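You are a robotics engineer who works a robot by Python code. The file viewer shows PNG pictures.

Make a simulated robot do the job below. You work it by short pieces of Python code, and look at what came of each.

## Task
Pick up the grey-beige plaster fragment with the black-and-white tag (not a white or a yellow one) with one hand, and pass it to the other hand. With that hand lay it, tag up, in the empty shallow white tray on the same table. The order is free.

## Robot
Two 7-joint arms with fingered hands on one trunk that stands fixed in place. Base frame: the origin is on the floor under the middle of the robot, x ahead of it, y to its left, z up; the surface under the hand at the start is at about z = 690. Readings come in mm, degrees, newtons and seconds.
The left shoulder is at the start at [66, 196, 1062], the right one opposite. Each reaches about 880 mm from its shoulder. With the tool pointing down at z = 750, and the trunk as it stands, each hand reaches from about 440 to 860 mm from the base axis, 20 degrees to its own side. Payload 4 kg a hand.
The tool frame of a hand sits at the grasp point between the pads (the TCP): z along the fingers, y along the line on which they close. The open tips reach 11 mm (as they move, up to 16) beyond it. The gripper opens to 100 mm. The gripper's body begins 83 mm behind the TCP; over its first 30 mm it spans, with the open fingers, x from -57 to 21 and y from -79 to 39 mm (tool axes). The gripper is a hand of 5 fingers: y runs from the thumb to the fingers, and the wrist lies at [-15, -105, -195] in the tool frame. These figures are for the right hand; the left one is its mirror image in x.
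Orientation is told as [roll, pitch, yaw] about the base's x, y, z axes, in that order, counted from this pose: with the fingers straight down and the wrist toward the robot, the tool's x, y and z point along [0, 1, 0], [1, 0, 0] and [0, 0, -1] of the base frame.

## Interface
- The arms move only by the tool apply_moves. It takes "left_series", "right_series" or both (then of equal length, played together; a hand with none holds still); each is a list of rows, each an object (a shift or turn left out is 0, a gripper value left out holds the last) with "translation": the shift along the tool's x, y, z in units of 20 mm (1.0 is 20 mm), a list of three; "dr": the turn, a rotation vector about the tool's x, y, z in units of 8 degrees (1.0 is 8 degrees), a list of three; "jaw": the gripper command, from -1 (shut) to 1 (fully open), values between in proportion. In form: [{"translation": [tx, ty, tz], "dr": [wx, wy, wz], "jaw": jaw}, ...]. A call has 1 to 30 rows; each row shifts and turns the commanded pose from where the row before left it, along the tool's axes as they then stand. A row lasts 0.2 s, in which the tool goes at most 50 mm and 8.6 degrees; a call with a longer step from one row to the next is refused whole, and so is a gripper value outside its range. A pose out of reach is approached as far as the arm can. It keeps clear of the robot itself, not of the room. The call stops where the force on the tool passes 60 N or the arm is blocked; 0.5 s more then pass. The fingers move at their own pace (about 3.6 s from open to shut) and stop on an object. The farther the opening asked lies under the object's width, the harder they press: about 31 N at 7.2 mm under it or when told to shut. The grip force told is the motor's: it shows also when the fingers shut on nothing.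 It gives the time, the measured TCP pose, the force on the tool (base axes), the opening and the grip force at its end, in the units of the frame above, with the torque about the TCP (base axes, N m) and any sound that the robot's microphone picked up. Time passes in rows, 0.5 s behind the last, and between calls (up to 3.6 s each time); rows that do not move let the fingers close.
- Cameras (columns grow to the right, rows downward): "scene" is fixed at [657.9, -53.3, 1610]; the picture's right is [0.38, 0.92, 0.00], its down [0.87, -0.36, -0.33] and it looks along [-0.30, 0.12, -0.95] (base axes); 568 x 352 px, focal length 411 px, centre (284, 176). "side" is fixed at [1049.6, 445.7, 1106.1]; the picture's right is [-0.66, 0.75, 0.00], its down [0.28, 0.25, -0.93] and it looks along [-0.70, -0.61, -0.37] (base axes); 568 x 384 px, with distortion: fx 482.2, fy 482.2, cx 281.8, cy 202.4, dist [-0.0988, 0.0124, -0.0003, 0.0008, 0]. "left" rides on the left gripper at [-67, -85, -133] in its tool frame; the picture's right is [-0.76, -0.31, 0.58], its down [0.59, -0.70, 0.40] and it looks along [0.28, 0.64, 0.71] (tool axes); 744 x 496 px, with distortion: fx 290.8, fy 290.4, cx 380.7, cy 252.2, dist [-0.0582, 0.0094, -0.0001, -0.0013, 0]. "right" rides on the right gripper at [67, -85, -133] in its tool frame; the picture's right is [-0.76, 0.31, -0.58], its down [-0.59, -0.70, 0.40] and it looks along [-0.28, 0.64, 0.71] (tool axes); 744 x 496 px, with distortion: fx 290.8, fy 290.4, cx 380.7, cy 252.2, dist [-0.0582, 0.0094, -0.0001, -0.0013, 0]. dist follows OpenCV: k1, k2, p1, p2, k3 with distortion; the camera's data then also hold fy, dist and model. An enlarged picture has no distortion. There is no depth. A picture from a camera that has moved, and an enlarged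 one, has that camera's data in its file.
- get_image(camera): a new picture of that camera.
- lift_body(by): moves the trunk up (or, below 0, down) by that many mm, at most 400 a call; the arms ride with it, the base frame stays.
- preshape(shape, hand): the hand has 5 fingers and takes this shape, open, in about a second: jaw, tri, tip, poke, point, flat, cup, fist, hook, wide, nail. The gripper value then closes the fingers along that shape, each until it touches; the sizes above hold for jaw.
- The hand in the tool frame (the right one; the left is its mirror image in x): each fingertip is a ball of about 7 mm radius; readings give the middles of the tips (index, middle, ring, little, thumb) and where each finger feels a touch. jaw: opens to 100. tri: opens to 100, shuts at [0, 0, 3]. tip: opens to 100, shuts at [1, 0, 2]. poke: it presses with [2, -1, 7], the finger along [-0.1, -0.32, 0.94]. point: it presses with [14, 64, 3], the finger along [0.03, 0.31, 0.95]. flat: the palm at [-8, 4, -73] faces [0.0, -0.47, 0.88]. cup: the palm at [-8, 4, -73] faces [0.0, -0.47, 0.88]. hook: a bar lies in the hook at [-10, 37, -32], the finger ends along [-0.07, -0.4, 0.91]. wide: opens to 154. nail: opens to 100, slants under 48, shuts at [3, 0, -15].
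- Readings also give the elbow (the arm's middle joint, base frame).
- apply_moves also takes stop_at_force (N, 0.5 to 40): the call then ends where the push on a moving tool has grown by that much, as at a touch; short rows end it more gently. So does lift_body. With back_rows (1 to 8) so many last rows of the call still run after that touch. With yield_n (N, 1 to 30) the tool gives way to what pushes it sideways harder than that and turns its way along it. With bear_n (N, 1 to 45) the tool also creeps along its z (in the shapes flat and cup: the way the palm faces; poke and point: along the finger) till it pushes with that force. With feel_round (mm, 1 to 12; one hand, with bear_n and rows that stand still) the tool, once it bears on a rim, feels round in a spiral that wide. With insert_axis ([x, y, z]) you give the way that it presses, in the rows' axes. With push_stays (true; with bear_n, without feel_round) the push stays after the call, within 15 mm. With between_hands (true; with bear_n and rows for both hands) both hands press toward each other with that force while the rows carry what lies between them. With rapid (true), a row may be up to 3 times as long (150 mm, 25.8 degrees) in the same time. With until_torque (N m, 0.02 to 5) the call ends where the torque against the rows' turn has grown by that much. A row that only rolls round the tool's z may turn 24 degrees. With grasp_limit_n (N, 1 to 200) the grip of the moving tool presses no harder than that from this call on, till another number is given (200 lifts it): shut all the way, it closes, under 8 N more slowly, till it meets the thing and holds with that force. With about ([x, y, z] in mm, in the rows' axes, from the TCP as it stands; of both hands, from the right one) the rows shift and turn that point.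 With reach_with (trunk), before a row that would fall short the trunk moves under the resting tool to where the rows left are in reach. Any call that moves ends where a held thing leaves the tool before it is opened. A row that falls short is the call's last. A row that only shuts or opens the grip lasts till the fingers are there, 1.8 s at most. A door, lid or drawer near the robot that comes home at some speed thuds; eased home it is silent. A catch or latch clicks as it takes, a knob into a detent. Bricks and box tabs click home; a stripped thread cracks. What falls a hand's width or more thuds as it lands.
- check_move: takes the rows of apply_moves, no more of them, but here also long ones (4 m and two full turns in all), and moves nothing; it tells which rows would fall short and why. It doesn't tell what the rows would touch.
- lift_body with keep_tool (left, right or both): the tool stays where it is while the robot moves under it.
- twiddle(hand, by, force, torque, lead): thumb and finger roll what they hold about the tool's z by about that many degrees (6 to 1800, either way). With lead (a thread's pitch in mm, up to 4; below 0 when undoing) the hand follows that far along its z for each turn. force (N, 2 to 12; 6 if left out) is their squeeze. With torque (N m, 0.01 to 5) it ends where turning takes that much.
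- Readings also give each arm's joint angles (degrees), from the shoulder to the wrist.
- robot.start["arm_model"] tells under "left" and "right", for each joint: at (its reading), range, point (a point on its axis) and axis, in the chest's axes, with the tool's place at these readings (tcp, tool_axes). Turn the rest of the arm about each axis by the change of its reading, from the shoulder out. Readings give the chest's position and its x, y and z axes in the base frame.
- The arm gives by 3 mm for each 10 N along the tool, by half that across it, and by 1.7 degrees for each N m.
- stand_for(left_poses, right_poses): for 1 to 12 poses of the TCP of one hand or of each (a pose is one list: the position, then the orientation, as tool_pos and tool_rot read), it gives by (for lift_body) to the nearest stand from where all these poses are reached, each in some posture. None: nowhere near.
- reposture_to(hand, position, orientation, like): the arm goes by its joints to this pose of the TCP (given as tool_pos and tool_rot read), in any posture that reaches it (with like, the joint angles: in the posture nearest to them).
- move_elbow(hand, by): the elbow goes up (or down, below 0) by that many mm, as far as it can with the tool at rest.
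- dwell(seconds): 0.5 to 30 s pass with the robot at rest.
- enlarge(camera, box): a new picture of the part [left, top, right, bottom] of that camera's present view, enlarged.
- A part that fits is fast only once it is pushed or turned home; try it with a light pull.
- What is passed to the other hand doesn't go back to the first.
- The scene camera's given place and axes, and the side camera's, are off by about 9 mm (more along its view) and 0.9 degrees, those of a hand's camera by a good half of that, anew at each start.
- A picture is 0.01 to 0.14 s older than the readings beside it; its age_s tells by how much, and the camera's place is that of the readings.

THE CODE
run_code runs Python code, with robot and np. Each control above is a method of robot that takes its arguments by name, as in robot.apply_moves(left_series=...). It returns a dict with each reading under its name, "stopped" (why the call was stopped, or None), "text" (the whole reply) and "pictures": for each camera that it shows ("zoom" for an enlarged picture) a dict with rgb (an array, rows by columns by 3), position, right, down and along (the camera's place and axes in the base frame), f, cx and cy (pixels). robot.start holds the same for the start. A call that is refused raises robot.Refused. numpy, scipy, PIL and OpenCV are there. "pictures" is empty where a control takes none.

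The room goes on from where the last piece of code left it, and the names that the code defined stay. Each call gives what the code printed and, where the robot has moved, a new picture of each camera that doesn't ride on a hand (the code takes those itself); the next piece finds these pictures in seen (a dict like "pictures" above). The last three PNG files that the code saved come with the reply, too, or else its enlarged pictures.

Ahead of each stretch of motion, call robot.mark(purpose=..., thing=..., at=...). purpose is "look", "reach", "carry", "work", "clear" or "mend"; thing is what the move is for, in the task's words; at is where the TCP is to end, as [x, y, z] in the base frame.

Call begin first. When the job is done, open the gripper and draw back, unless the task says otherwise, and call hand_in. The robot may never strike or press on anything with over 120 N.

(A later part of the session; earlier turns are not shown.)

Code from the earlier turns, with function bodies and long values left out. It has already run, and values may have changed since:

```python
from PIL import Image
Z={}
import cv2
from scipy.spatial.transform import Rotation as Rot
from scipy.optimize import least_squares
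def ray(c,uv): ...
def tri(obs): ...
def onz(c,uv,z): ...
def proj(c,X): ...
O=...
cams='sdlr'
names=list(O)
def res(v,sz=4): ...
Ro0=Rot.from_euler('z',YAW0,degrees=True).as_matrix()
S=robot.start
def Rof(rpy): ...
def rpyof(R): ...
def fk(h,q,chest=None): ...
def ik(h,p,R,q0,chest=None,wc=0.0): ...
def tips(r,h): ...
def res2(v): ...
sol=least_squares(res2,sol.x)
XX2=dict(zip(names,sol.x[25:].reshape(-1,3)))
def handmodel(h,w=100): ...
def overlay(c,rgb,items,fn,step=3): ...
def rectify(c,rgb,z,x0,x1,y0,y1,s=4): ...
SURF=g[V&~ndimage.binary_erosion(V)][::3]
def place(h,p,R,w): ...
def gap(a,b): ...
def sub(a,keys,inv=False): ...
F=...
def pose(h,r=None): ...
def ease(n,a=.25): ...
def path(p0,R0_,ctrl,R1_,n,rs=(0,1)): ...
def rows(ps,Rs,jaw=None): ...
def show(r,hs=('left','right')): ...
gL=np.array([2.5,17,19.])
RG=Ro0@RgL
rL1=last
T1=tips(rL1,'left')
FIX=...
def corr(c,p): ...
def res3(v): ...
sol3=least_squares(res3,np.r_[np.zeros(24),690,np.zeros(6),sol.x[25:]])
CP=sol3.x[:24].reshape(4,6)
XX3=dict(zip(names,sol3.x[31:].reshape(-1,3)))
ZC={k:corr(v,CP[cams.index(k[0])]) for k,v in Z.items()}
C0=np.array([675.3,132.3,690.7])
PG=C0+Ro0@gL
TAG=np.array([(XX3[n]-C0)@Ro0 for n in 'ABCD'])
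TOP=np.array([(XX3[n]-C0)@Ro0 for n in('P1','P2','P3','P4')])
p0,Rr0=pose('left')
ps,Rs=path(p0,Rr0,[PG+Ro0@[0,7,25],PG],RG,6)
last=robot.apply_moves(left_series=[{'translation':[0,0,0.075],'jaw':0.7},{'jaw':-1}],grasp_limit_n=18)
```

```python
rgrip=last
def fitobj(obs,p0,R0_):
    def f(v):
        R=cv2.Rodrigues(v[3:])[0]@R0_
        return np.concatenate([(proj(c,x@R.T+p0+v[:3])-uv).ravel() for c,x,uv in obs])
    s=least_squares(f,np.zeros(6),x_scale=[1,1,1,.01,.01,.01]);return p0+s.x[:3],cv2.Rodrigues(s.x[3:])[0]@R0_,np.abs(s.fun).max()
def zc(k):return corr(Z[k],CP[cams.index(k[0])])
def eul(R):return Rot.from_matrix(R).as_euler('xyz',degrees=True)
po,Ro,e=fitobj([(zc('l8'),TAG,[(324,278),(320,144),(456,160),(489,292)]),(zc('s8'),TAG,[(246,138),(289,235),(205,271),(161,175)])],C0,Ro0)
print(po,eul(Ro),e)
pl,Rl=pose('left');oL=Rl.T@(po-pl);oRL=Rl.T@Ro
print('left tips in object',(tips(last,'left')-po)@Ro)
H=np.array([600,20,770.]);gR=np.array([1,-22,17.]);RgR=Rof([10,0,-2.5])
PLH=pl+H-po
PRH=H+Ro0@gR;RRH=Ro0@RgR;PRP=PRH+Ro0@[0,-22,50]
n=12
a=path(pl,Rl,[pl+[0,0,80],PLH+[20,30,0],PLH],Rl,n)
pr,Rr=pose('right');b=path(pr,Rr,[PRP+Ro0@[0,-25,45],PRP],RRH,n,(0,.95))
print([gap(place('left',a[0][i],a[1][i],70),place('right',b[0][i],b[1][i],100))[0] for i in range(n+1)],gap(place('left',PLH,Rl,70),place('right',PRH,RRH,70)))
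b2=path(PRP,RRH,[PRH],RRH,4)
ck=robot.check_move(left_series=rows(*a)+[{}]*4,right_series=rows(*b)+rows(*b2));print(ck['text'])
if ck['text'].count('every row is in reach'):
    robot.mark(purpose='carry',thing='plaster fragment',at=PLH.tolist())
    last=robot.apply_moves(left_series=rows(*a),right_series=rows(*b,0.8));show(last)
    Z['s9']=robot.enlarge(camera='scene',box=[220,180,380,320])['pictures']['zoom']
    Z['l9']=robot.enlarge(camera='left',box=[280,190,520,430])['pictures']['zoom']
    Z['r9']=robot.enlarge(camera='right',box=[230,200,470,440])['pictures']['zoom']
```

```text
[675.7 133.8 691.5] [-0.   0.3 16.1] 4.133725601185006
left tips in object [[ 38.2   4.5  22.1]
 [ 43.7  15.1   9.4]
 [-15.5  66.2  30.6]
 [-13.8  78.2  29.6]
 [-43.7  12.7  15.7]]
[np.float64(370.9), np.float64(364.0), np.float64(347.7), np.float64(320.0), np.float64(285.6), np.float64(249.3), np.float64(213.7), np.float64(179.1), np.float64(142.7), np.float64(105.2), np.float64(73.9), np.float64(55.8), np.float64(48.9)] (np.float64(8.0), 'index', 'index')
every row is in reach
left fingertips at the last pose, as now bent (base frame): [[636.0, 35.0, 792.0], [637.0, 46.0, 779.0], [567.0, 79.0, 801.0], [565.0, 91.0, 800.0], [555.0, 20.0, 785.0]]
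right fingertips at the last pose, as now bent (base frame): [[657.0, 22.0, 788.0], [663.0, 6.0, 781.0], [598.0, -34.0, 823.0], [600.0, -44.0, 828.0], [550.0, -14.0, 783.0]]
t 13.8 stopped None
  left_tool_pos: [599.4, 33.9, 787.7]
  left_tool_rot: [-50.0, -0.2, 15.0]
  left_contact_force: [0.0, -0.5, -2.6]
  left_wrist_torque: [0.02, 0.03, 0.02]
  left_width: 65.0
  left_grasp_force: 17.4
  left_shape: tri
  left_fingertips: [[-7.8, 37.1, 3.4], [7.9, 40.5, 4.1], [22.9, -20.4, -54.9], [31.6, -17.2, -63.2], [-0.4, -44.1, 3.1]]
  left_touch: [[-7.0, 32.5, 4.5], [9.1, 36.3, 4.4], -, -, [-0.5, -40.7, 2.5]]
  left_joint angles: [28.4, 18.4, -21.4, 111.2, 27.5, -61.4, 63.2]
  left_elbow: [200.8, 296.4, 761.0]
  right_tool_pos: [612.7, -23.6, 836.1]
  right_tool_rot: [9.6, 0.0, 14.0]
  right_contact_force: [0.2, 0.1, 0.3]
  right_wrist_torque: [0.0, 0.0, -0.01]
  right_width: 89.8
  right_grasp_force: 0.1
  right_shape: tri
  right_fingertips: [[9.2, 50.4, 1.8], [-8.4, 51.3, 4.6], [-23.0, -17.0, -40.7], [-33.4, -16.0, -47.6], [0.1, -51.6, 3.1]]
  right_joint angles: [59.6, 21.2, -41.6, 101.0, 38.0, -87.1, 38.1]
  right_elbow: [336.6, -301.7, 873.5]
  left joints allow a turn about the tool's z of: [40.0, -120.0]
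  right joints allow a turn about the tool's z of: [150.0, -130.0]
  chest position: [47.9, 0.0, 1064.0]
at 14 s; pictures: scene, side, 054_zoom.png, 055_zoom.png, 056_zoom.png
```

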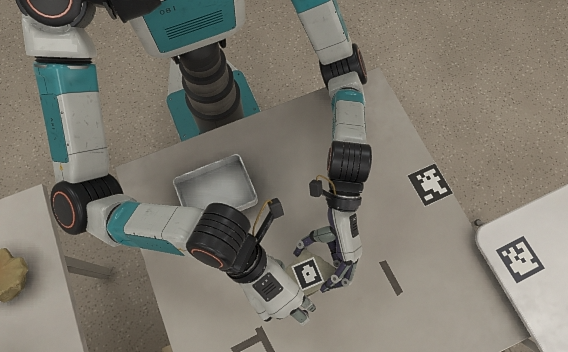

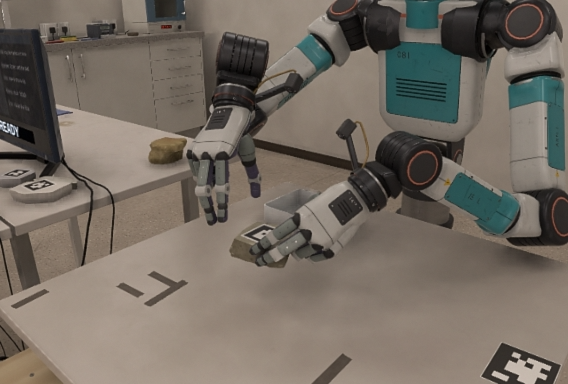

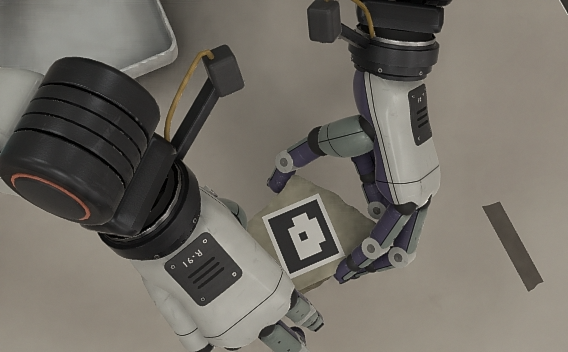

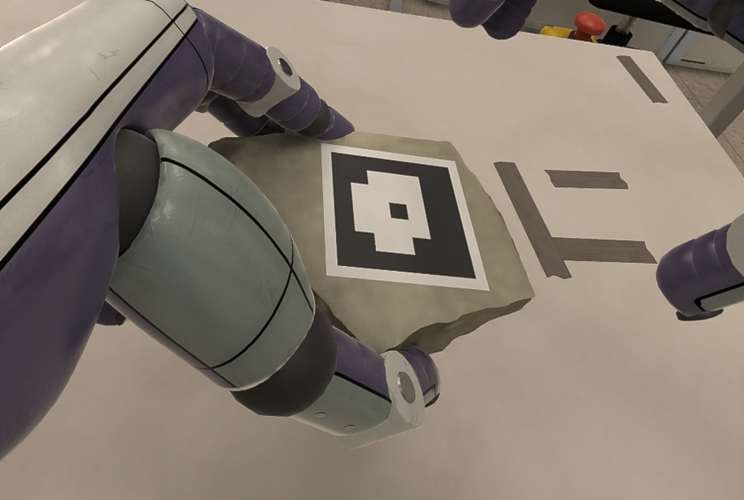

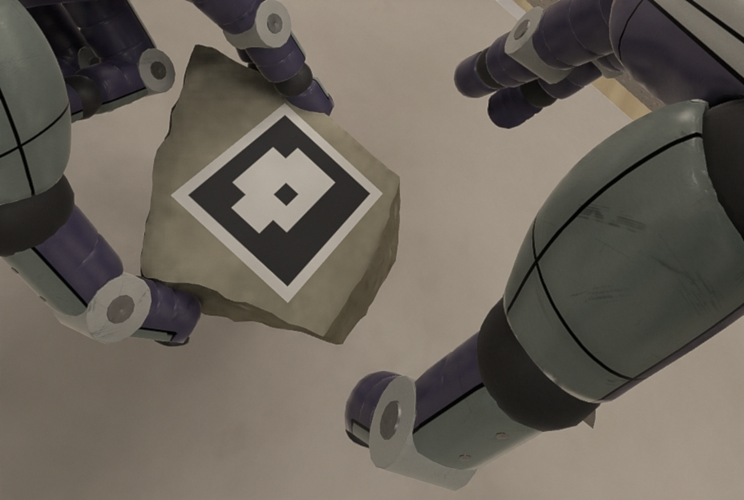

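```python
ol=(zc('l9'),TAG,[(327,275),(321,144),(455,161),(489,291)]);os_=(zc('s9'),TAG,[(318,194),(345,257),(291,279),(262,216)]);orr=(zc('r9'),TAG,[(171,195),(285,103),(383,194),(288,303)])
for ob in([ol,os_,orr],[ol],[orr],[os_,orr]):
    po,Ro,e=fitobj(ob,H,Ro0);print(po,eul(Ro),e)
po,Ro,e=fitobj([ol,os_,orr],H,Ro0)
print('left tips in object',(tips(last,'left')-po)@Ro)
print('right tips in r9',proj(zc('r9'),tips(last,'right')),'left tips in r9',proj(zc('r9'),tips(last,'left')))
print('right tips in l9',proj(zc('l9'),tips(last,'right')),'left tips in l9',proj(zc('l9'),tips(last,'left')))
PRH=po+Ro@gR;RRH=Ro@RgR
T=np.array([[9,38,4],[-8,38,4],[0,-40,3.]])@RRH.T+PRH;print((T-po)@Ro)
for k,fn in(('r9','a.png'),('l9','b.png')):
    im=Z[k]['rgb'].copy();c=zc(k)
    for (u,v),x in zip(proj(c,T),T):cv2.circle(im,(int(u),int(v)),int(7*c['f']/((x-c['position'])@c['along'])),(0,255,0),1)
    Image.fromarray(im).save(fn)
pl,Rl=pose('left');A_=place('left',pl,Rl,70);B_=place('right',PRH,RRH,70);print(gap(A_,B_),gap(sub(A_,F,True),sub(B_,F,True)))
Image.fromarray(robot.enlarge(camera='side',box=[180,160,340,290])['pictures']['zoom']['rgb']).save('c.png')
```

```text
[602.   19.1 765.2] [ 0.8 -0.4 16.4] 3.8034686173219825
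[600.5  20.2 766.3] [ 1.2  0.7 16.5] 0.4292775091254839
[599.6  18.2 770. ] [ 1.8  0.6 16.5] 0.13380584629365444
[600.3  18.4 769. ] [ 1.3  0.2 16.4] 4.352445487113641
left tips in object [[ 38.7   6.8  26. ]
 [ 42.3  16.   13.4]
 [-17.1  72.8  39.2]
 [-13.6  84.6  37.7]
 [-42.4  13.7  20.7]]
right tips in r9 [[469.5  81. ]
 [502.5 112.1]
 [608.3 283. ]
 [663.3 296. ]
 [379.8 400.7]] left tips in r9 [[308.  106.6]
 [281.3 103.9]
 [ 22.8 116.9]
 [-10.5  89.4]
 [168.5 308.2]]
right tips in l9 [[474.8   8.5]
 [508.3  21.3]
 [793.6  44.3]
 [836.9  24.7]
 [699.5 274.8]] left tips in l9 [[337.5 134.6]
 [302.3 154. ]
 [167.4 293.7]
 [110.9 293.1]
 [411.1 373.3]]
[[ 39.4 -14.1  14.6]
 [ 38.7 -30.8  11.7]
 [-38.9 -19.7  14. ]]
(np.float64(9.7), 'index', 'index') (np.float64(24.7), 'camera', 'camera')
at 14 s; pictures: a.png, b.png, c.png
```

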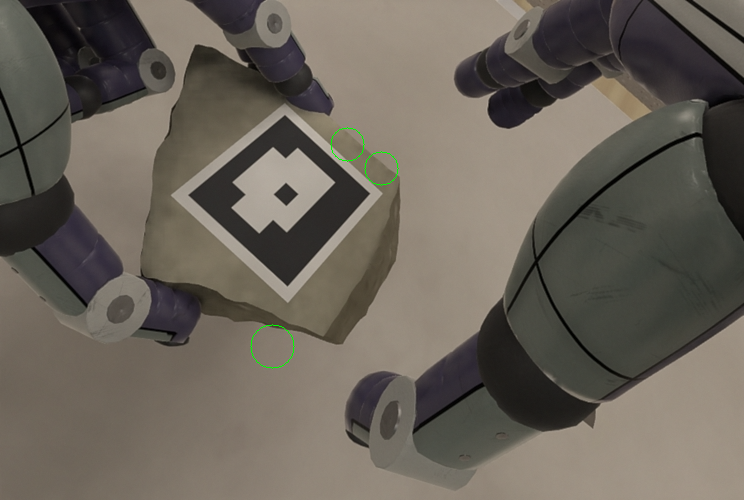

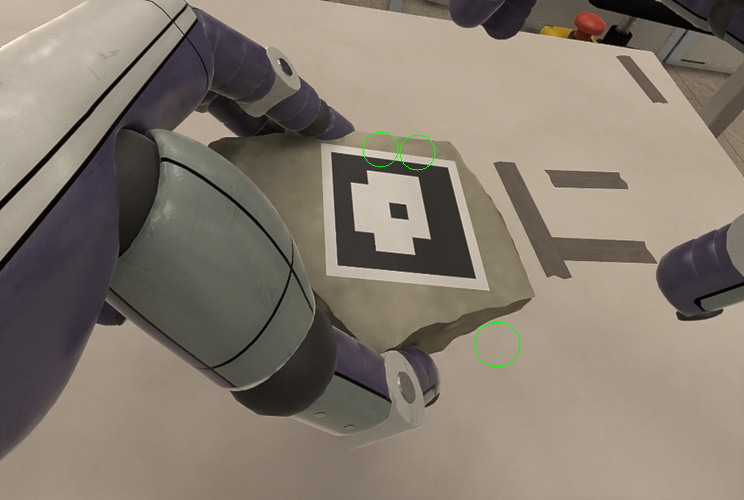

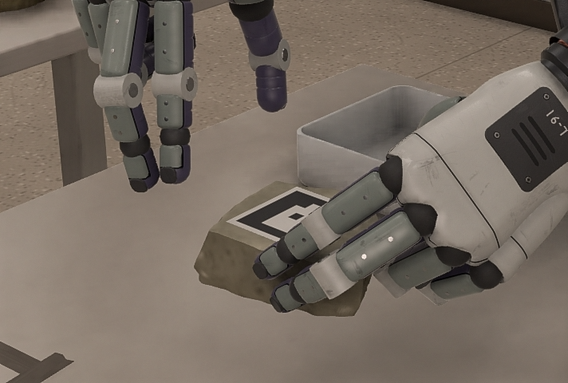

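```python
po=np.array([600.2,18.6,769.3]);Ro=Rot.from_euler('xyz',[1.2,0.3,16.4],degrees=True).as_matrix()
gR=np.array([1.2,-21,18.5]);PRH=po+Ro@gR;RRH=Ro@RgR
robot.mark(purpose='reach',thing='plaster fragment',at=PRH.tolist())
pr,Rr=pose('right')
last=robot.apply_moves(right_series=rows(*path(pr,Rr,[PRH+Ro@[0,-7,22],PRH],RRH,6)),stop_at_force=5);show(last)
print(PRH,(tips(last,'right')-po)@Ro)
Z['d10']=robot.enlarge(camera='side',box=[190,170,350,290])['pictures']['zoom']
Z['l10']=robot.enlarge(camera='left',box=[280,190,520,430])['pictures']['zoom']
Z['r10']=robot.enlarge(camera='right',box=[230,180,470,420])['pictures']['zoom']
```

```text
t 16.9 stopped None
  left_tool_pos: [599.8, 35.1, 786.5]
  left_tool_rot: [-50.0, -0.2, 15.0]
  left_contact_force: [1.1, 0.6, -2.3]
  left_wrist_torque: [0.03, 0.03, -0.01]
  left_width: 65.0
  left_grasp_force: 17.6
  left_shape: tri
  left_fingertips: [[-7.8, 37.1, 3.4], [7.9, 40.5, 4.1], [22.9, -20.4, -54.9], [31.6, -17.2, -63.2], [-0.4, -44.1, 3.1]]
  left_touch: [[-6.7, 32.9, 4.3], [8.8, 35.6, 3.6], -, -, [0.5, -39.7, 3.0]]
  left_joint angles: [28.4, 18.5, -21.4, 111.1, 27.6, -61.4, 63.2]
  left_elbow: [200.8, 296.4, 761.0]
  right_tool_pos: [607.0, 2.1, 787.7]
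  right_tool_rot: [11.1, 0.2, 13.9]
  right_contact_force: [0.5, 0.6, 0.0]
  right_wrist_torque: [0.03, 0.03, 0.03]
  right_width: 89.8
  right_grasp_force: 0.1
  right_shape: tri
  right_fingertips: [[9.2, 50.4, 1.8], [-8.4, 51.3, 4.6], [-23.0, -17.0, -40.7], [-33.4, -16.0, -47.6], [0.1, -51.6, 3.1]]
  right_joint angles: [55.1, 19.1, -44.0, 98.9, 34.0, -81.8, 39.1]
  right_elbow: [322.8, -289.1, 849.9]
  right joints allow a turn about the tool's z of: [60.0, -130.0]
  chest position: [48.0, 0.2, 1064.0]
[607.5  -1.5 787.3] [[ 52.5 -10.2  18.7]
 [ 52.7 -27.1  12.9]
 [-16.6 -46.3  54.9]
 [-16.1 -57.7  59.9]
 [-49.7 -14.5  15.6]]
at 17 s; pictures: scene, side, 060_zoom.png, 061_zoom.png, 062_zoom.png
```

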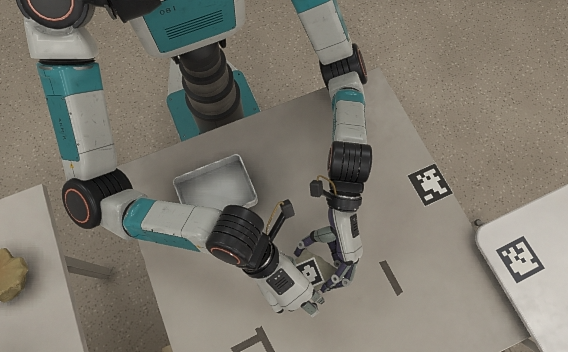

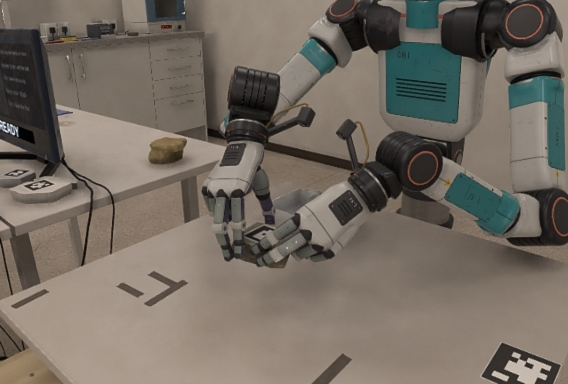

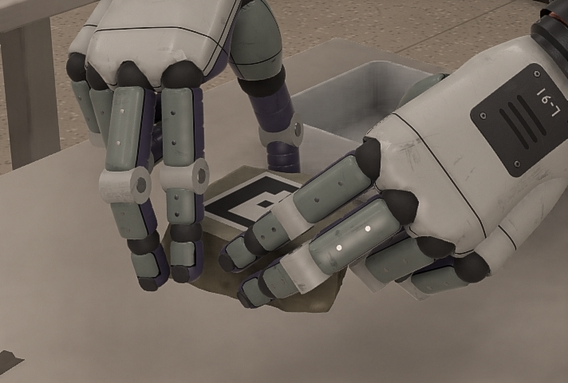

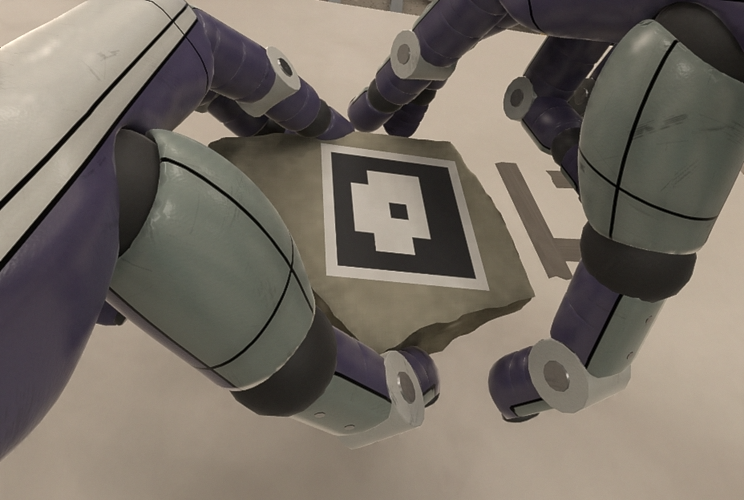

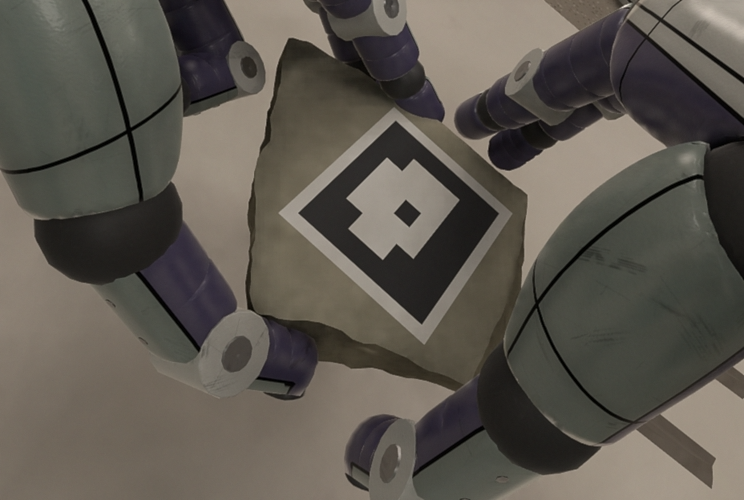

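```python
orr=(zc('r10'),TAG,[(278,212),(395,106),(513,214),(425,345)])
po2,Ro2,e=fitobj([orr],po,Ro);print(po2,eul(Ro2),e)
print((tips(last,'right')-po2)@Ro2);print((tips(last,'left')-po2)@Ro2)
for n,ob in dict(Ri=[(364,116),(470,122),(186,270)],Rm=[(400,124),(505,153),(153,279)],Li=[(337,134),(424,113),(236,257)],Rt=[(516,394),(380,452),None],Lt=[(413,378),(288,368),None]).items():
    X,e=tri([(zc(k),uv) for k,uv in zip(('l10','r10','d10'),ob) if uv]);print(n,(X-po2)@Ro2,e)
```

```text
[599.9  20.2 769.7] [ 1.9  0.6 16.6] 0.3728509476045474
[[ 52.2 -11.8  18.8]
 [ 52.4 -28.7  13.2]
 [-17.3 -47.2  54.9]
 [-16.8 -58.6  60.1]
 [-50.1 -15.8  15.1]]
[[ 40.8   6.4  20.9]
 [ 44.6  15.4   8.2]
 [-15.2  72.7  31.9]
 [-11.6  84.5  30.2]
 [-40.2  13.3  14. ]]
Ri [ 54.4 -12.5  18. ] [0.6 0.7 0.7]
Rm [ 55.2 -30.1  11.6] [0.4 0.1 0.4]
Li [42.6  4.8 22.1] [0.1 0.3 0.3]
Rt [-50.3 -18.8  10.3] [0.6 0.6]
Lt [-40.6  10.   11.6] [0.6 0.6]
at 17 s; pictures: none, as the robot has not moved
```

```python
last=robot.apply_moves(right_series=[{'translation':[-0.06,0,0],'jaw':0.55},{'jaw':-1},{},{}],grasp_limit_n=24);show(last)
print((tips(last,'right')-po2)@Ro2)
Z['d11']=robot.enlarge(camera='side',box=[190,170,350,290])['pictures']['zoom']
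Z['l11']=robot.enlarge(camera='left',box=[280,190,520,430])['pictures']['zoom']
Z['r11']=robot.enlarge(camera='right',box=[230,180,470,420])['pictures']['zoom']
```

```text
t 19.4 stopped None
  left_tool_pos: [600.6, 33.8, 788.1]
  left_tool_rot: [-50.0, -0.1, 15.0]
  left_contact_force: [-2.0, 1.0, -1.1]
  left_mean force: [-1.66, 0.23, -1.54]
  left_wrist_torque: [-0.01, 0.06, 0.01]
  left_width: 65.0
  left_grasp_force: 18.1
  left_shape: tri
  left_fingertips: [[-7.8, 37.1, 3.4], [8.3, 39.9, 3.7], [22.9, -20.4, -54.9], [31.6, -17.2, -63.2], [-0.4, -44.1, 3.1]]
  left_touch: [[-7.0, 32.9, 3.9], [8.8, 35.6, 3.5], -, -, [-0.1, -40.5, 3.2]]
  left_joint angles: [28.5, 18.4, -21.4, 111.1, 27.6, -61.5, 63.2]
  left_elbow: [200.8, 296.4, 761.0]
  right_tool_pos: [606.9, -1.4, 788.0]
  right_tool_rot: [11.2, 0.5, 13.9]
  right_contact_force: [1.4, -0.8, 0.0]
  right_mean force: [1.31, -0.68, 0.12]
  right_wrist_torque: [0.02, -0.07, -0.01]
  right_width: 57.5
  right_grasp_force: 23.7
  right_shape: tri
  right_fingertips: [[9.4, 37.2, 3.0], [-9.5, 37.0, 4.2], [-23.1, -20.1, -51.9], [-32.5, -17.9, -59.9], [-0.3, -38.7, 3.8]]
  right_touch: [[9.1, 34.1, 5.4], [-7.8, 31.4, 5.1], -, -, [0.9, -33.9, 2.4]]
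  right_joint angles: [55.1, 19.3, -43.7, 98.8, 34.5, -81.9, 38.9]
  right_elbow: [320.6, -290.9, 851.4]
  right joints allow a turn about the tool's z of: [60.0, -130.0]
  chest position: [47.9, 0.1, 1064.0]
[[ 37.9 -14.1  17.7]
 [ 36.9 -32.5  13.5]
 [-21.4 -52.3  66.4]
 [-19.7 -63.   72.8]
 [-38.3 -20.   15.1]]
at 19 s; pictures: scene, side, 065_zoom.png, 066_zoom.png, 067_zoom.png
```

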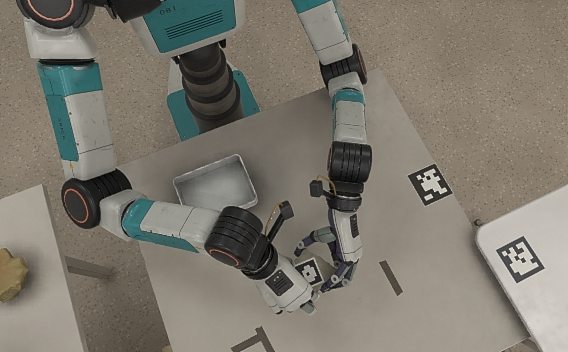

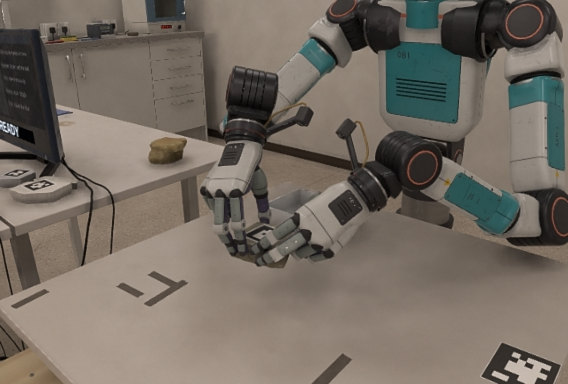

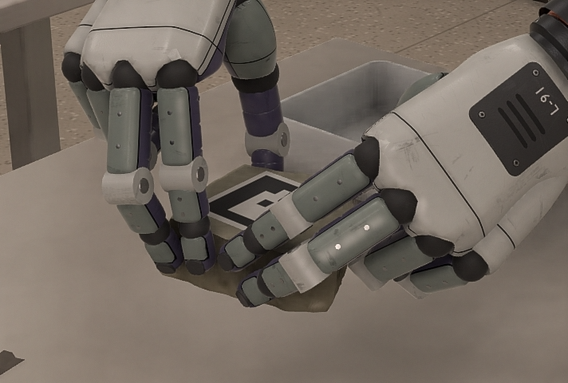

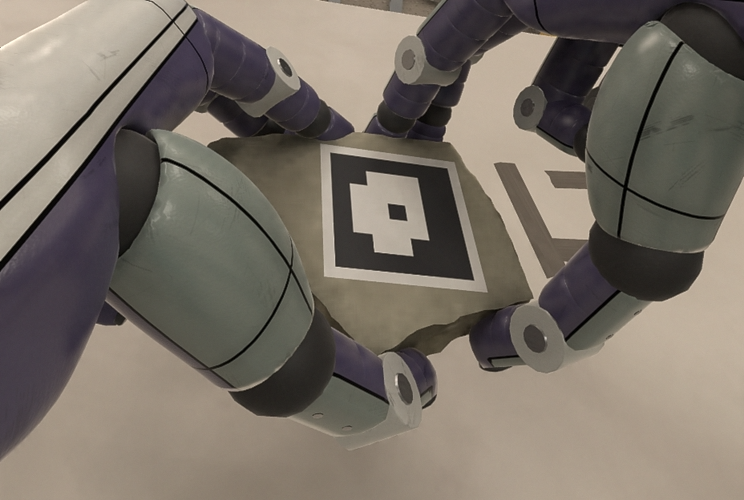

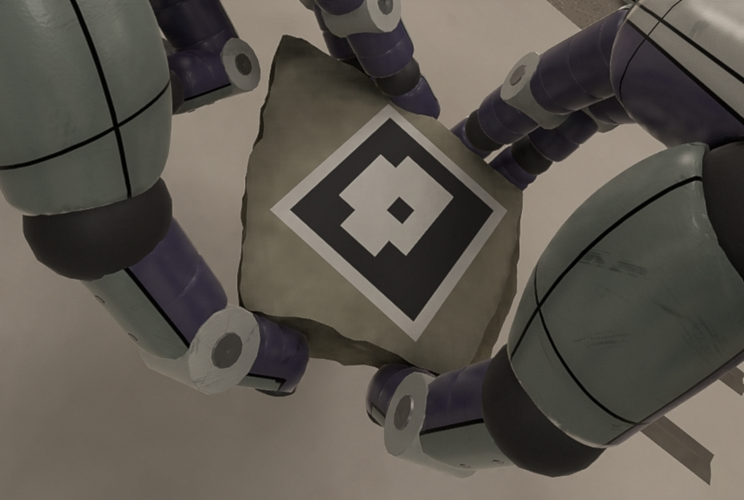

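```python
pl,Rl=pose('left');PK=pl-150*Rl[:,2]
robot.mark(purpose='clear',thing='plaster fragment',at=PK.tolist())
last=robot.apply_moves(left_series=[{'jaw':1}]+rows(*path(pl,Rl,[PK],Rl,7)));show(last)
Z['d12']=robot.enlarge(camera='side',box=[190,170,350,290])['pictures']['zoom']
Z['s12']=robot.enlarge(camera='scene',box=[160,140,350,320])['pictures']['zoom']
Z['r12']=robot.enlarge(camera='right',box=[230,180,470,420])['pictures']['zoom']
```

```text
t 22.7 stopped None
  left_tool_pos: [568.6, 145.9, 885.9]
  left_tool_rot: [-50.0, -0.3, 15.0]
  left_contact_force: [-0.3, -0.2, 0.4]
  left_wrist_torque: [-0.02, -0.02, -0.02]
  left_width: 99.7
  left_grasp_force: 0.0
  left_shape: tri
  left_fingertips: [[-9.0, 55.1, -0.4], [7.9, 56.4, 4.0], [23.0, -17.1, -40.3], [32.6, -16.0, -48.8], [-0.1, -58.1, 2.7]]
  left_joint angles: [29.8, 32.7, -6.9, 122.4, 47.2, -72.6, 63.0]
  left_elbow: [199.2, 379.9, 804.1]
  right_tool_pos: [606.7, -0.5, 788.8]
  right_tool_rot: [11.2, 0.6, 14.0]
  right_contact_force: [-1.1, 0.1, -0.3]
  right_wrist_torque: [-0.03, -0.03, 0.0]
  right_width: 56.9
  right_grasp_force: 24.6
  right_shape: tri
  right_fingertips: [[9.4, 37.2, 3.0], [-9.5, 37.0, 4.2], [-22.1, -20.3, -54.8], [-31.9, -17.2, -63.7], [0.9, -38.4, 3.2]]
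  right_touch: [[9.2, 34.1, 5.6], [-8.4, 33.6, 4.7], -, -, [2.3, -34.5, 3.1]]
  right_joint angles: [55.1, 19.3, -43.7, 98.7, 34.5, -82.0, 38.9]
  right_elbow: [320.6, -290.9, 851.4]
  left joints allow a turn about the tool's z of: [220.0, -110.0]
  chest position: [48.0, 0.2, 1064.0]
at 23 s; pictures: scene, side, 070_zoom.png, 071_zoom.png, 072_zoom.png
```

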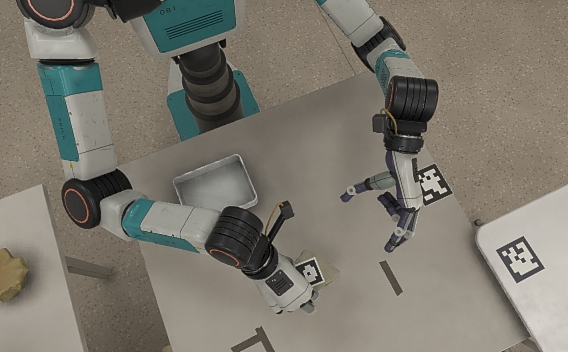

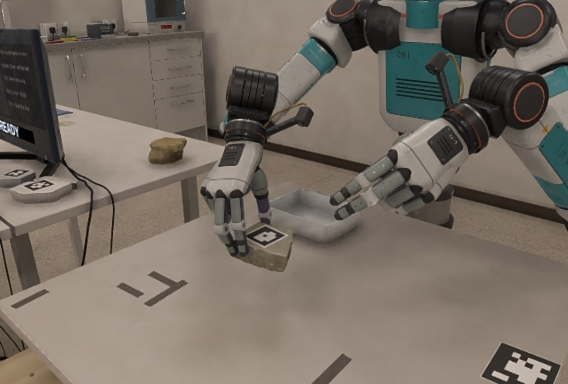

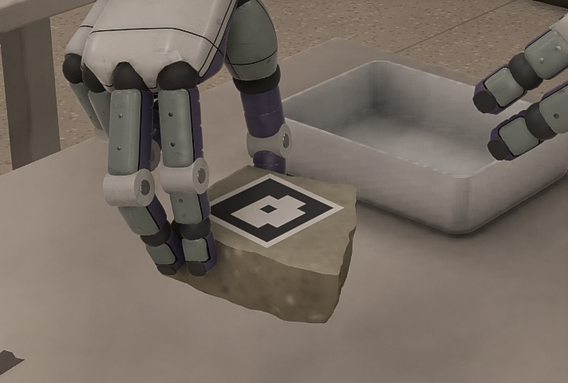

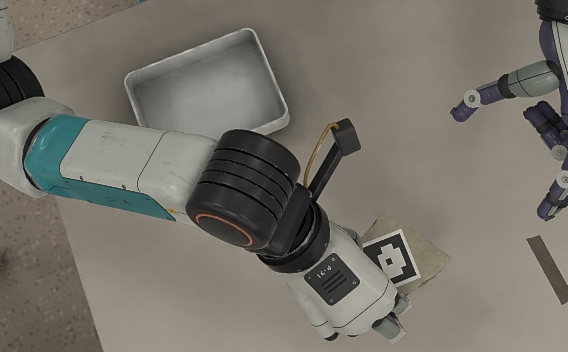

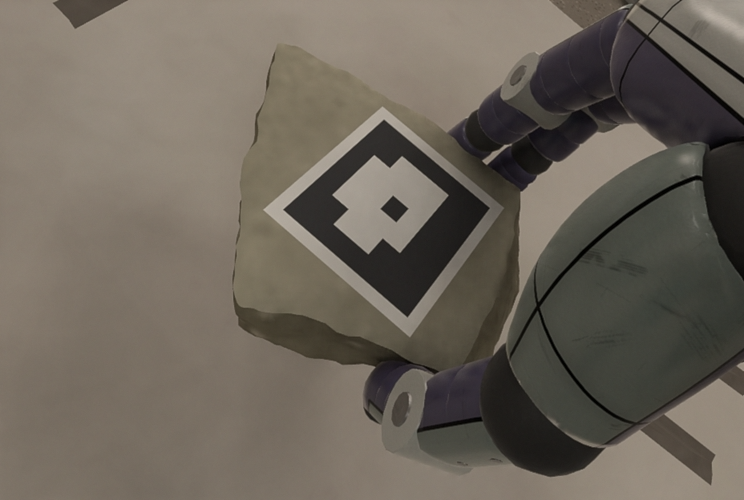

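```python
orr=(zc('r12'),TAG,[(263,210),(382,106),(504,209),(410,337)])
po,Ro,e=fitobj([orr],po2,Ro2);print(po,eul(Ro),e)
od=(zc('d12'),TAG[[0,1,3]],[(343,207),(267,248),(270,173)])
x=fitobj([orr,od],po2,Ro2);print(x[0],eul(x[1]),x[2])
pr,Rr=pose('right');gRm=Ro.T@(pr-po);RgRm=Ro.T@Rr;print(gRm,rpyof(RgRm))
b=place('right',gRm,RgRm,74)[0]
TC=np.array([350.3,-89.1])
def extent(psi):
    Rz=Rot.from_euler('z',psi,degrees=True).as_matrix();P=b[:,:3]@Rz.T;rim=39
    rr=np.sqrt(np.maximum(0,b[:,3]**2-np.maximum(0,P[:,2]-rim)**2));k=rr>0;Q=SURF@Rz.T
    return np.minimum((P[k,:2]-rr[k,None]).min(0),Q[:,:2].min(0)),np.maximum((P[k,:2]+rr[k,None]).max(0),Q[:,:2].max(0))
for psi in(55,60,65,70,75,80):
    lo,hi=extent(psi);print(psi,hi-lo,(hi+lo)/2)
psi=72;lo,hi=extent(psi);Rt=Rot.from_euler('z',psi,degrees=True).as_matrix()
OT=np.r_[TC-(lo+hi)/2,693.7];PT=OT+Rt@gRm;RT=Rt@RgRm;PTP=PT+[0,0,55];print(OT,PT,rpyof(RT))
a=path(pr,Rr,[pr+[-60,-20,25],PTP+[15,5,55],PTP],RT,13,(0,.93))
print(a[0]);rw=rows(*a);print(max(np.linalg.norm(x['translation'])*20 for x in rw),max(np.linalg.norm(x['dr'])*8 for x in rw))
print(robot.check_move(right_series=rw+rows(*path(PTP,RT,[PT],RT,4)))['text'])
q=np.array(last['right_joint angles'])
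for p_,R_ in list(zip(*a))+[(PT,RT)]:q,e,m=ik('right',p_,R_,q)
print(q,m,fk('right',q)[2][3:6])
sc,sd=corr(S['pictures']['scene'],CP[0]),corr(S['pictures']['side'],CP[1])
print('side table corner',tri([(sc,(42,184)),(sd,(244,152))]))
```

```text
[600.3  20.  767.2] [-2.2  1.4 15.8] 0.7605647851602271
[601.1  19.8 766.1] [-2.6  1.3 15.7] 1.8489749263469548
[  0.  -22.3  20.7] [13.5 -0.7 -1.8]
55 [109.6 124.1] [11.3 -0.1]
60 [106.9 122.8] [11. -1.]
65 [103.4 120.5] [10.6 -1.9]
70 [ 99.8 117.4] [ 9.8 -2.8]
75 [ 98.2 113.6] [ 7.7 -3.8]
80 [ 98.7 108.9] [ 4.  -4.7]
[341.  -85.9 693.7] [362.2 -92.8 714.4] [13.5 -0.7 70.2]
[[606.7  -0.5 788.8]
 [601.   -2.4 791. ]
 [587.7  -7.1 795.3]
 [566.5 -14.8 800.3]
 [541.6 -24.1 804.6]
 [516.5 -33.5 807.4]
 [491.3 -43.1 809. ]
 [466.1 -52.8 809.1]
 [441.  -62.5 807.6]
 [416.1 -72.2 803.9]
 [391.9 -81.5 796.8]
 [373.3 -88.7 786. ]
 [364.4 -92.  775.1]
 [362.2 -92.8 769.4]]
26.971522042411262 5.898752020605611
every row is in reach
right fingertips at the last pose, as now bent (base frame): [[367.0, -53.0, 710.0], [383.0, -60.0, 706.0], [389.0, -124.0, 759.0], [400.0, -125.0, 765.0], [349.0, -127.0, 708.0]]
[ 25.2  46.2 -32.7 125.6  74.1 -74.3 -16.8] 18.425530941206603 [[ 160.6 -432.4  830.7]
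 [ 245.8 -370.3  839.8]
 [ 382.2 -214.4  899.1]]
side table corner (array([ 197.1, -433.1,  740.5]), array([1.7, 1.7]))
at 23 s; pictures: scene, side
```

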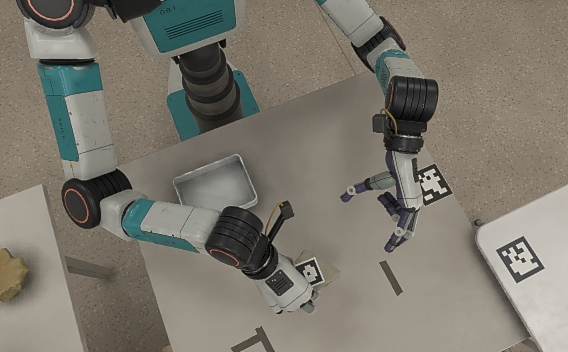

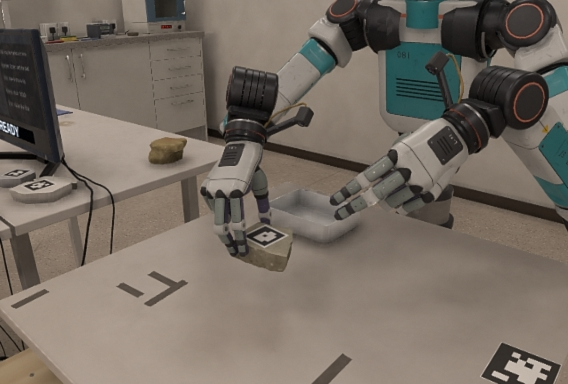

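```python
robot.mark(purpose='carry',thing='plaster fragment',at=PT.tolist())
last=robot.apply_moves(right_series=rw);show(last,('right',))
Z['d13']=robot.enlarge(camera='side',box=[240,135,385,255])['pictures']['zoom']
Z['s13']=robot.enlarge(camera='scene',box=[160,140,275,240])['pictures']['zoom']
Z['r13']=robot.enlarge(camera='right',box=[190,160,490,496])['pictures']['zoom']
```

```text
t 25.9 stopped None
  right_tool_pos: [361.5, -95.1, 766.8]
  right_tool_rot: [13.4, -1.3, 70.1]
  right_contact_force: [0.3, 0.2, -2.7]
  right_wrist_torque: [-0.02, -0.03, 0.02]
  right_width: 56.8
  right_grasp_force: 24.0
  right_shape: tri
  right_fingertips: [[9.4, 37.2, 3.0], [-9.5, 37.0, 4.2], [-22.1, -20.3, -54.8], [-31.9, -17.2, -63.7], [0.1, -37.7, 3.2]]
  right_touch: [[9.2, 33.8, 4.4], [-7.5, 33.2, 5.2], -, -, [1.1, -33.1, 2.8]]
  right_joint angles: [33.3, 50.8, -34.6, 130.2, 80.3, -74.3, -10.2]
  right_elbow: [184.3, -451.6, 864.0]
  right joints allow a turn about the tool's z of: [50.0, -190.0]
  chest position: [47.3, 0.0, 1063.4]
at 26 s; pictures: scene, side, 077_zoom.png, 078_zoom.png, 079_zoom.png
```

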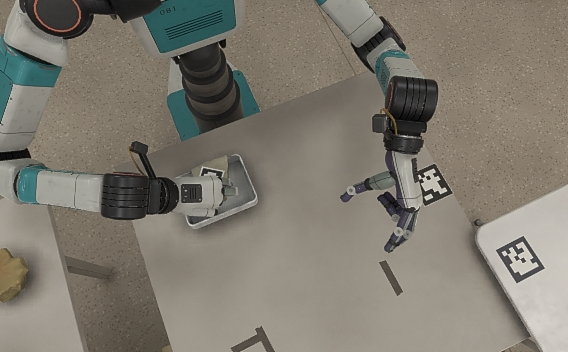

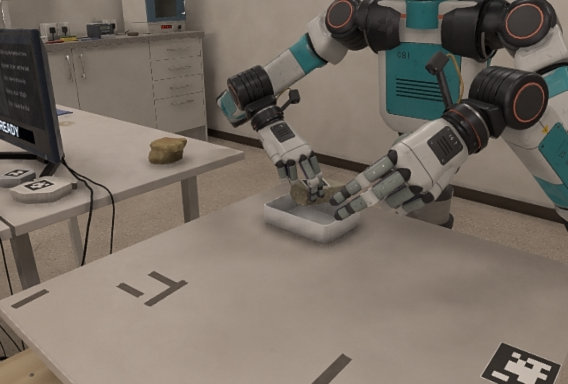

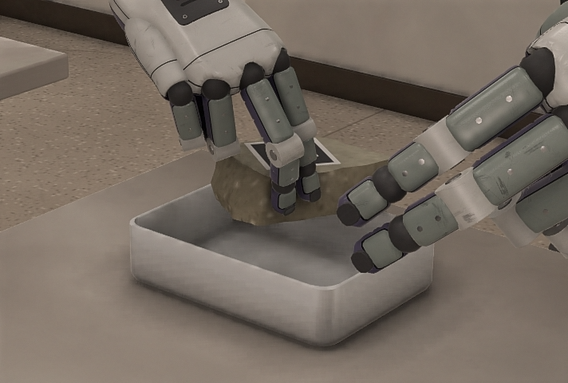

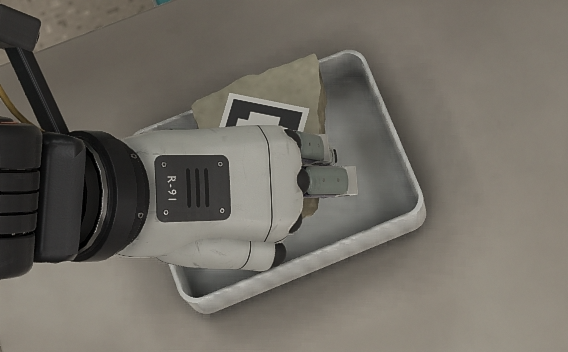

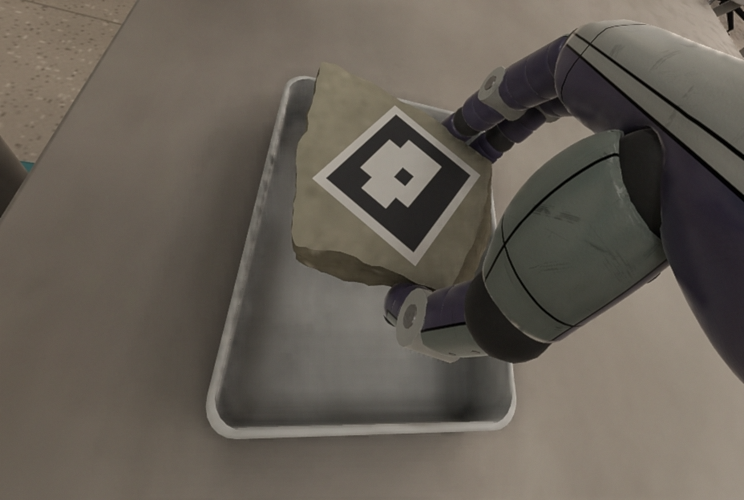

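```python
c=zc('r13')
po,Ro,e=fitobj([(c,TAG,[(312,178),(396,105),(480,175),(415,266)])],OT+[0,0,55],Rt);print(po,eul(Ro),e)
pr,Rr=pose('right');print(Ro.T@(pr-po),rpyof(Ro.T@Rr))
print('top',TOP@Ro.T+po)
for uv in[(289,92),(255,232),(216,400),(236,427),(495,421),(510,395),(420,106),(302,79)]:print(uv,onz(c,uv,730.3))
print('scene P1,P2',onz(zc('s13'),(191,104),po[2]+29),onz(zc('s13'),(316,53),po[2]+29))
for uv in[(150,131),(335,57),(364,70),(412,185),(400,215),(215,293)]:print(uv,onz(zc('s13'),uv,730.3))
Q=SURF@Ro.T+po;print(Q.min(0),Q.max(0))
```

```text
[341.9 -86.6 747.1] [-0.9 -1.1 72.2] 0.6501093518650691
[ -1.8 -21.6  19.4] [14.3 -0.1 -2.1]
top [[ 306.3 -116.5  774.8]
 [ 303.9  -36.7  775.9]
 [ 382.1  -70.3  777.1]
 [ 358.6 -127.4  775. ]]
(289, 92) [293.1 -20.7 730.3]
(255, 232) [293.1 -97.3 730.3]
(216, 400) [ 293.7 -155.8  730.3]
(236, 427) [ 301.7 -163.3  730.3]
(495, 421) [ 399.4 -163.   730.3]
(510, 395) [ 407.8 -154.   730.3]
(420, 106) [366.4  -8.1 730.3]
(302, 79) [297.9  -9.9 730.3]
scene P1,P2 [ 306.3 -118.4  776.1] [304.8 -37.5 776.1]
(150, 131) [ 294.1 -151.8  730.3]
(335, 57) [292.8 -26.4 730.3]
(364, 70) [308.5 -12.5 730.3]
(412, 185) [391.9 -12.5 730.3]
(400, 215) [407.  -26.5 730.3]
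(215, 293) [ 408.7 -148.3  730.3]
[ 301.4 -128.2  746.1] [393.1 -32.1 777.2]
at 26 s; pictures: none, as the robot has not moved
```

```python
gRm=Ro.T@(pr-po);RgRm=Ro.T@Rr
Rt=Rot.from_euler('xyz',[-0.2,-0.3,72.2],degrees=True).as_matrix()
OT=np.array([343.8,-88,693.7]);PT=OT+Rt@gRm;RT=Rt@RgRm
robot.mark(purpose='carry',thing='plaster fragment',at=PT.tolist())
ps,Rs=path(pr,Rr,[PT+[0,0,35],PT+[0,0,5]],RT,6,(0,.6))
ps=np.vstack([ps,[PT+[0,0,5-1.25*i] for i in range(1,10)]]);Rs=np.concatenate([Rs,[RT]*9])
last=robot.apply_moves(right_series=rows(ps,Rs),stop_at_force=3);show(last,('right',));print(PT)
Z['d14']=robot.enlarge(camera='side',box=[240,135,385,255])['pictures']['zoom']
Z['s14']=robot.enlarge(camera='scene',box=[160,140,275,240])['pictures']['zoom']
Z['r14']=robot.enlarge(camera='right',box=[190,160,490,496])['pictures']['zoom']
```

```text
t 29.4 stopped stopped in row 11 (right hand): the force on the tool changed by as much as was asked; the commanded pose now lies on the row's line, as far along as the tool got
  right_tool_pos: [364.7, -94.9, 716.9]
  right_tool_rot: [13.8, -0.4, 70.1]
  right_contact_force: [-0.5, 0.8, -0.6]
  right_wrist_torque: [0.02, -0.06, -0.02]
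  right_width: 56.5
  right_grasp_force: 24.3
  right_shape: tri
  right_fingertips: [[9.4, 37.2, 3.0], [-9.5, 37.0, 4.2], [-22.1, -20.3, -54.8], [-31.9, -17.2, -63.7], [0.1, -37.7, 3.2]]
  right_touch: [[9.0, 34.1, 4.5], [-8.0, 33.4, 5.0], -, -, [0.8, -34.1, 3.4]]
  right_joint angles: [29.6, 49.3, -37.8, 125.1, 76.2, -70.9, -15.3]
  right_elbow: [171.8, -446.1, 848.1]
  right joints allow a turn about the tool's z of: [90.0, -180.0]
  chest position: [47.2, 0.0, 1063.4]
  stopped in row 11 (right hand): the force on the tool changed by as much as was asked; the commanded pose now lies on the row's line, as far along as the tool got
[363.7 -96.3 713.2]
at 29 s; pictures: scene, side, 082_zoom.png, 083_zoom.png, 084_zoom.png
```

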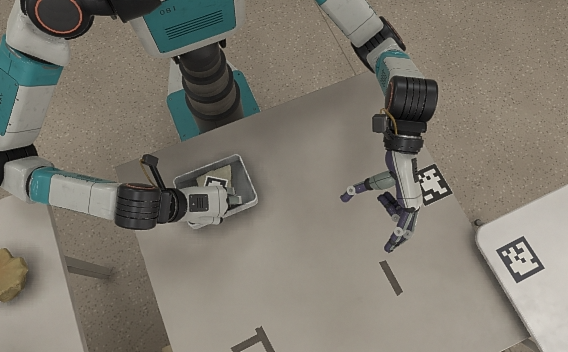

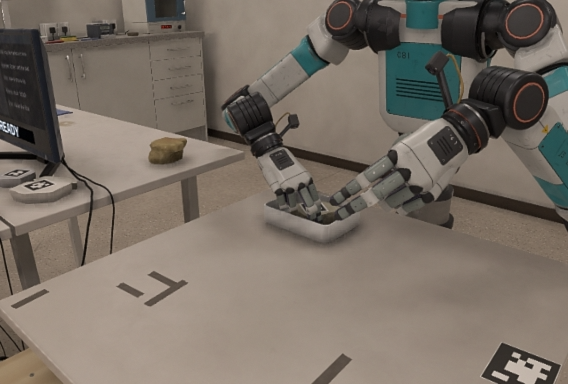

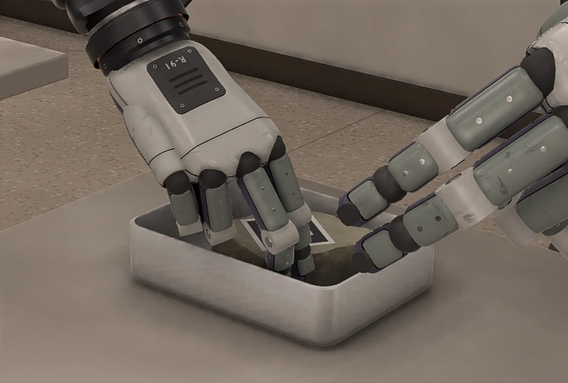

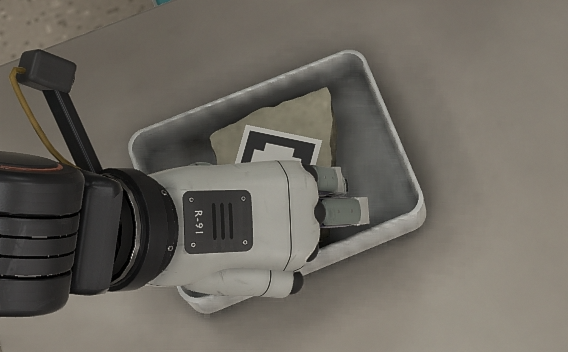

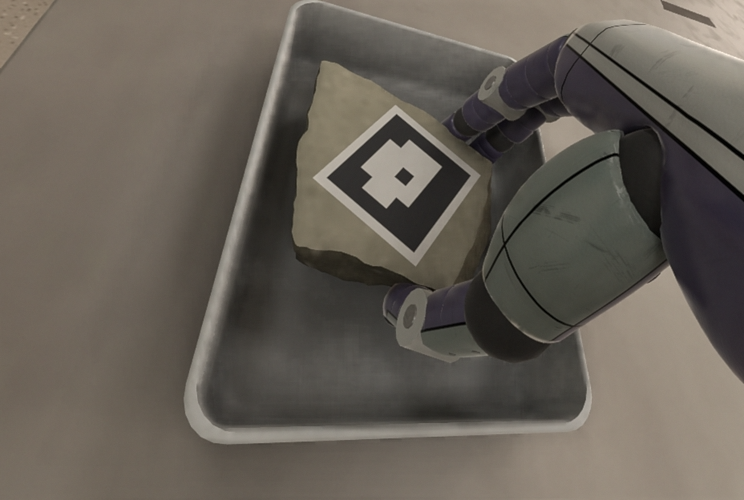

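```python
po,Ro,e=fitobj([(zc('r14'),TAG,[(312.5,177.5),(396,104),(480,175),(415,266)])],OT,Rt);print(po,eul(Ro),e)
print('A,B',tri([(zc('r14'),(312.5,177.5)),(zc('s14'),(246,124))]),tri([(zc('r14'),(396,104)),(zc('s14'),(322,140)),(zc('d14'),(335,242))]))
pr,Rr=pose('right')
if po[2]<699:
    PE=pr+[20,-20,150]
    robot.mark(purpose='clear',thing='plaster fragment',at=PE.tolist())
    last=robot.apply_moves(right_series=[{'translation':(Rr.T@[0,0,-0.8]/20).tolist()},{'jaw':0.6}]+rows(*path(pr,Rr,[pr+[0,0,70],pr+[0,0,110],PE],Rr,8)));show(last,('right',))
    Z['d15']=robot.enlarge(camera='side',box=[250,170,375,255])['pictures']['zoom']
    Z['s15']=robot.enlarge(camera='scene',box=[160,140,275,240])['pictures']['zoom']
    R15=robot.get_image(camera='right')['pictures']['right']
    Image.fromarray(Z['d15']['rgb']).save('a.png');Image.fromarray(Z['s15']['rgb']).save('b.png');Image.fromarray(R15['rgb']).save('c.png')
```

```text
[343.2 -87.  696.6] [ 0.5 -0.6 72.3] 0.3794642278264746
A,B (array([311.1, -93.9, 726.7]), array([1.1, 1.1])) (array([340.4, -53.5, 726.1]), array([2. , 0.4, 1.6]))
t 33.4 stopped None
  right_tool_pos: [385.5, -114.0, 864.8]
  right_tool_rot: [13.9, -0.3, 70.1]
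  right_contact_force: [0.5, -0.3, -0.1]
  right_wrist_torque: [0.01, -0.01, -0.01]
  right_width: 76.9
  right_grasp_force: 0.1
  right_shape: tri
  right_fingertips: [[8.6, 46.8, 1.9], [-8.8, 47.1, 4.4], [-23.8, -16.7, -40.9], [-33.0, -16.1, -48.8], [-0.3, -48.9, 2.3]]
  right_joint angles: [47.7, 50.7, -30.0, 128.4, 93.1, -84.8, -4.2]
  right_elbow: [229.2, -451.1, 902.1]
  right joints allow a turn about the tool's z of: [190.0, -180.0]
  chest position: [47.2, 0.0, 1063.4]
at 33 s; pictures: scene, side, a.png, b.png, c.png
```

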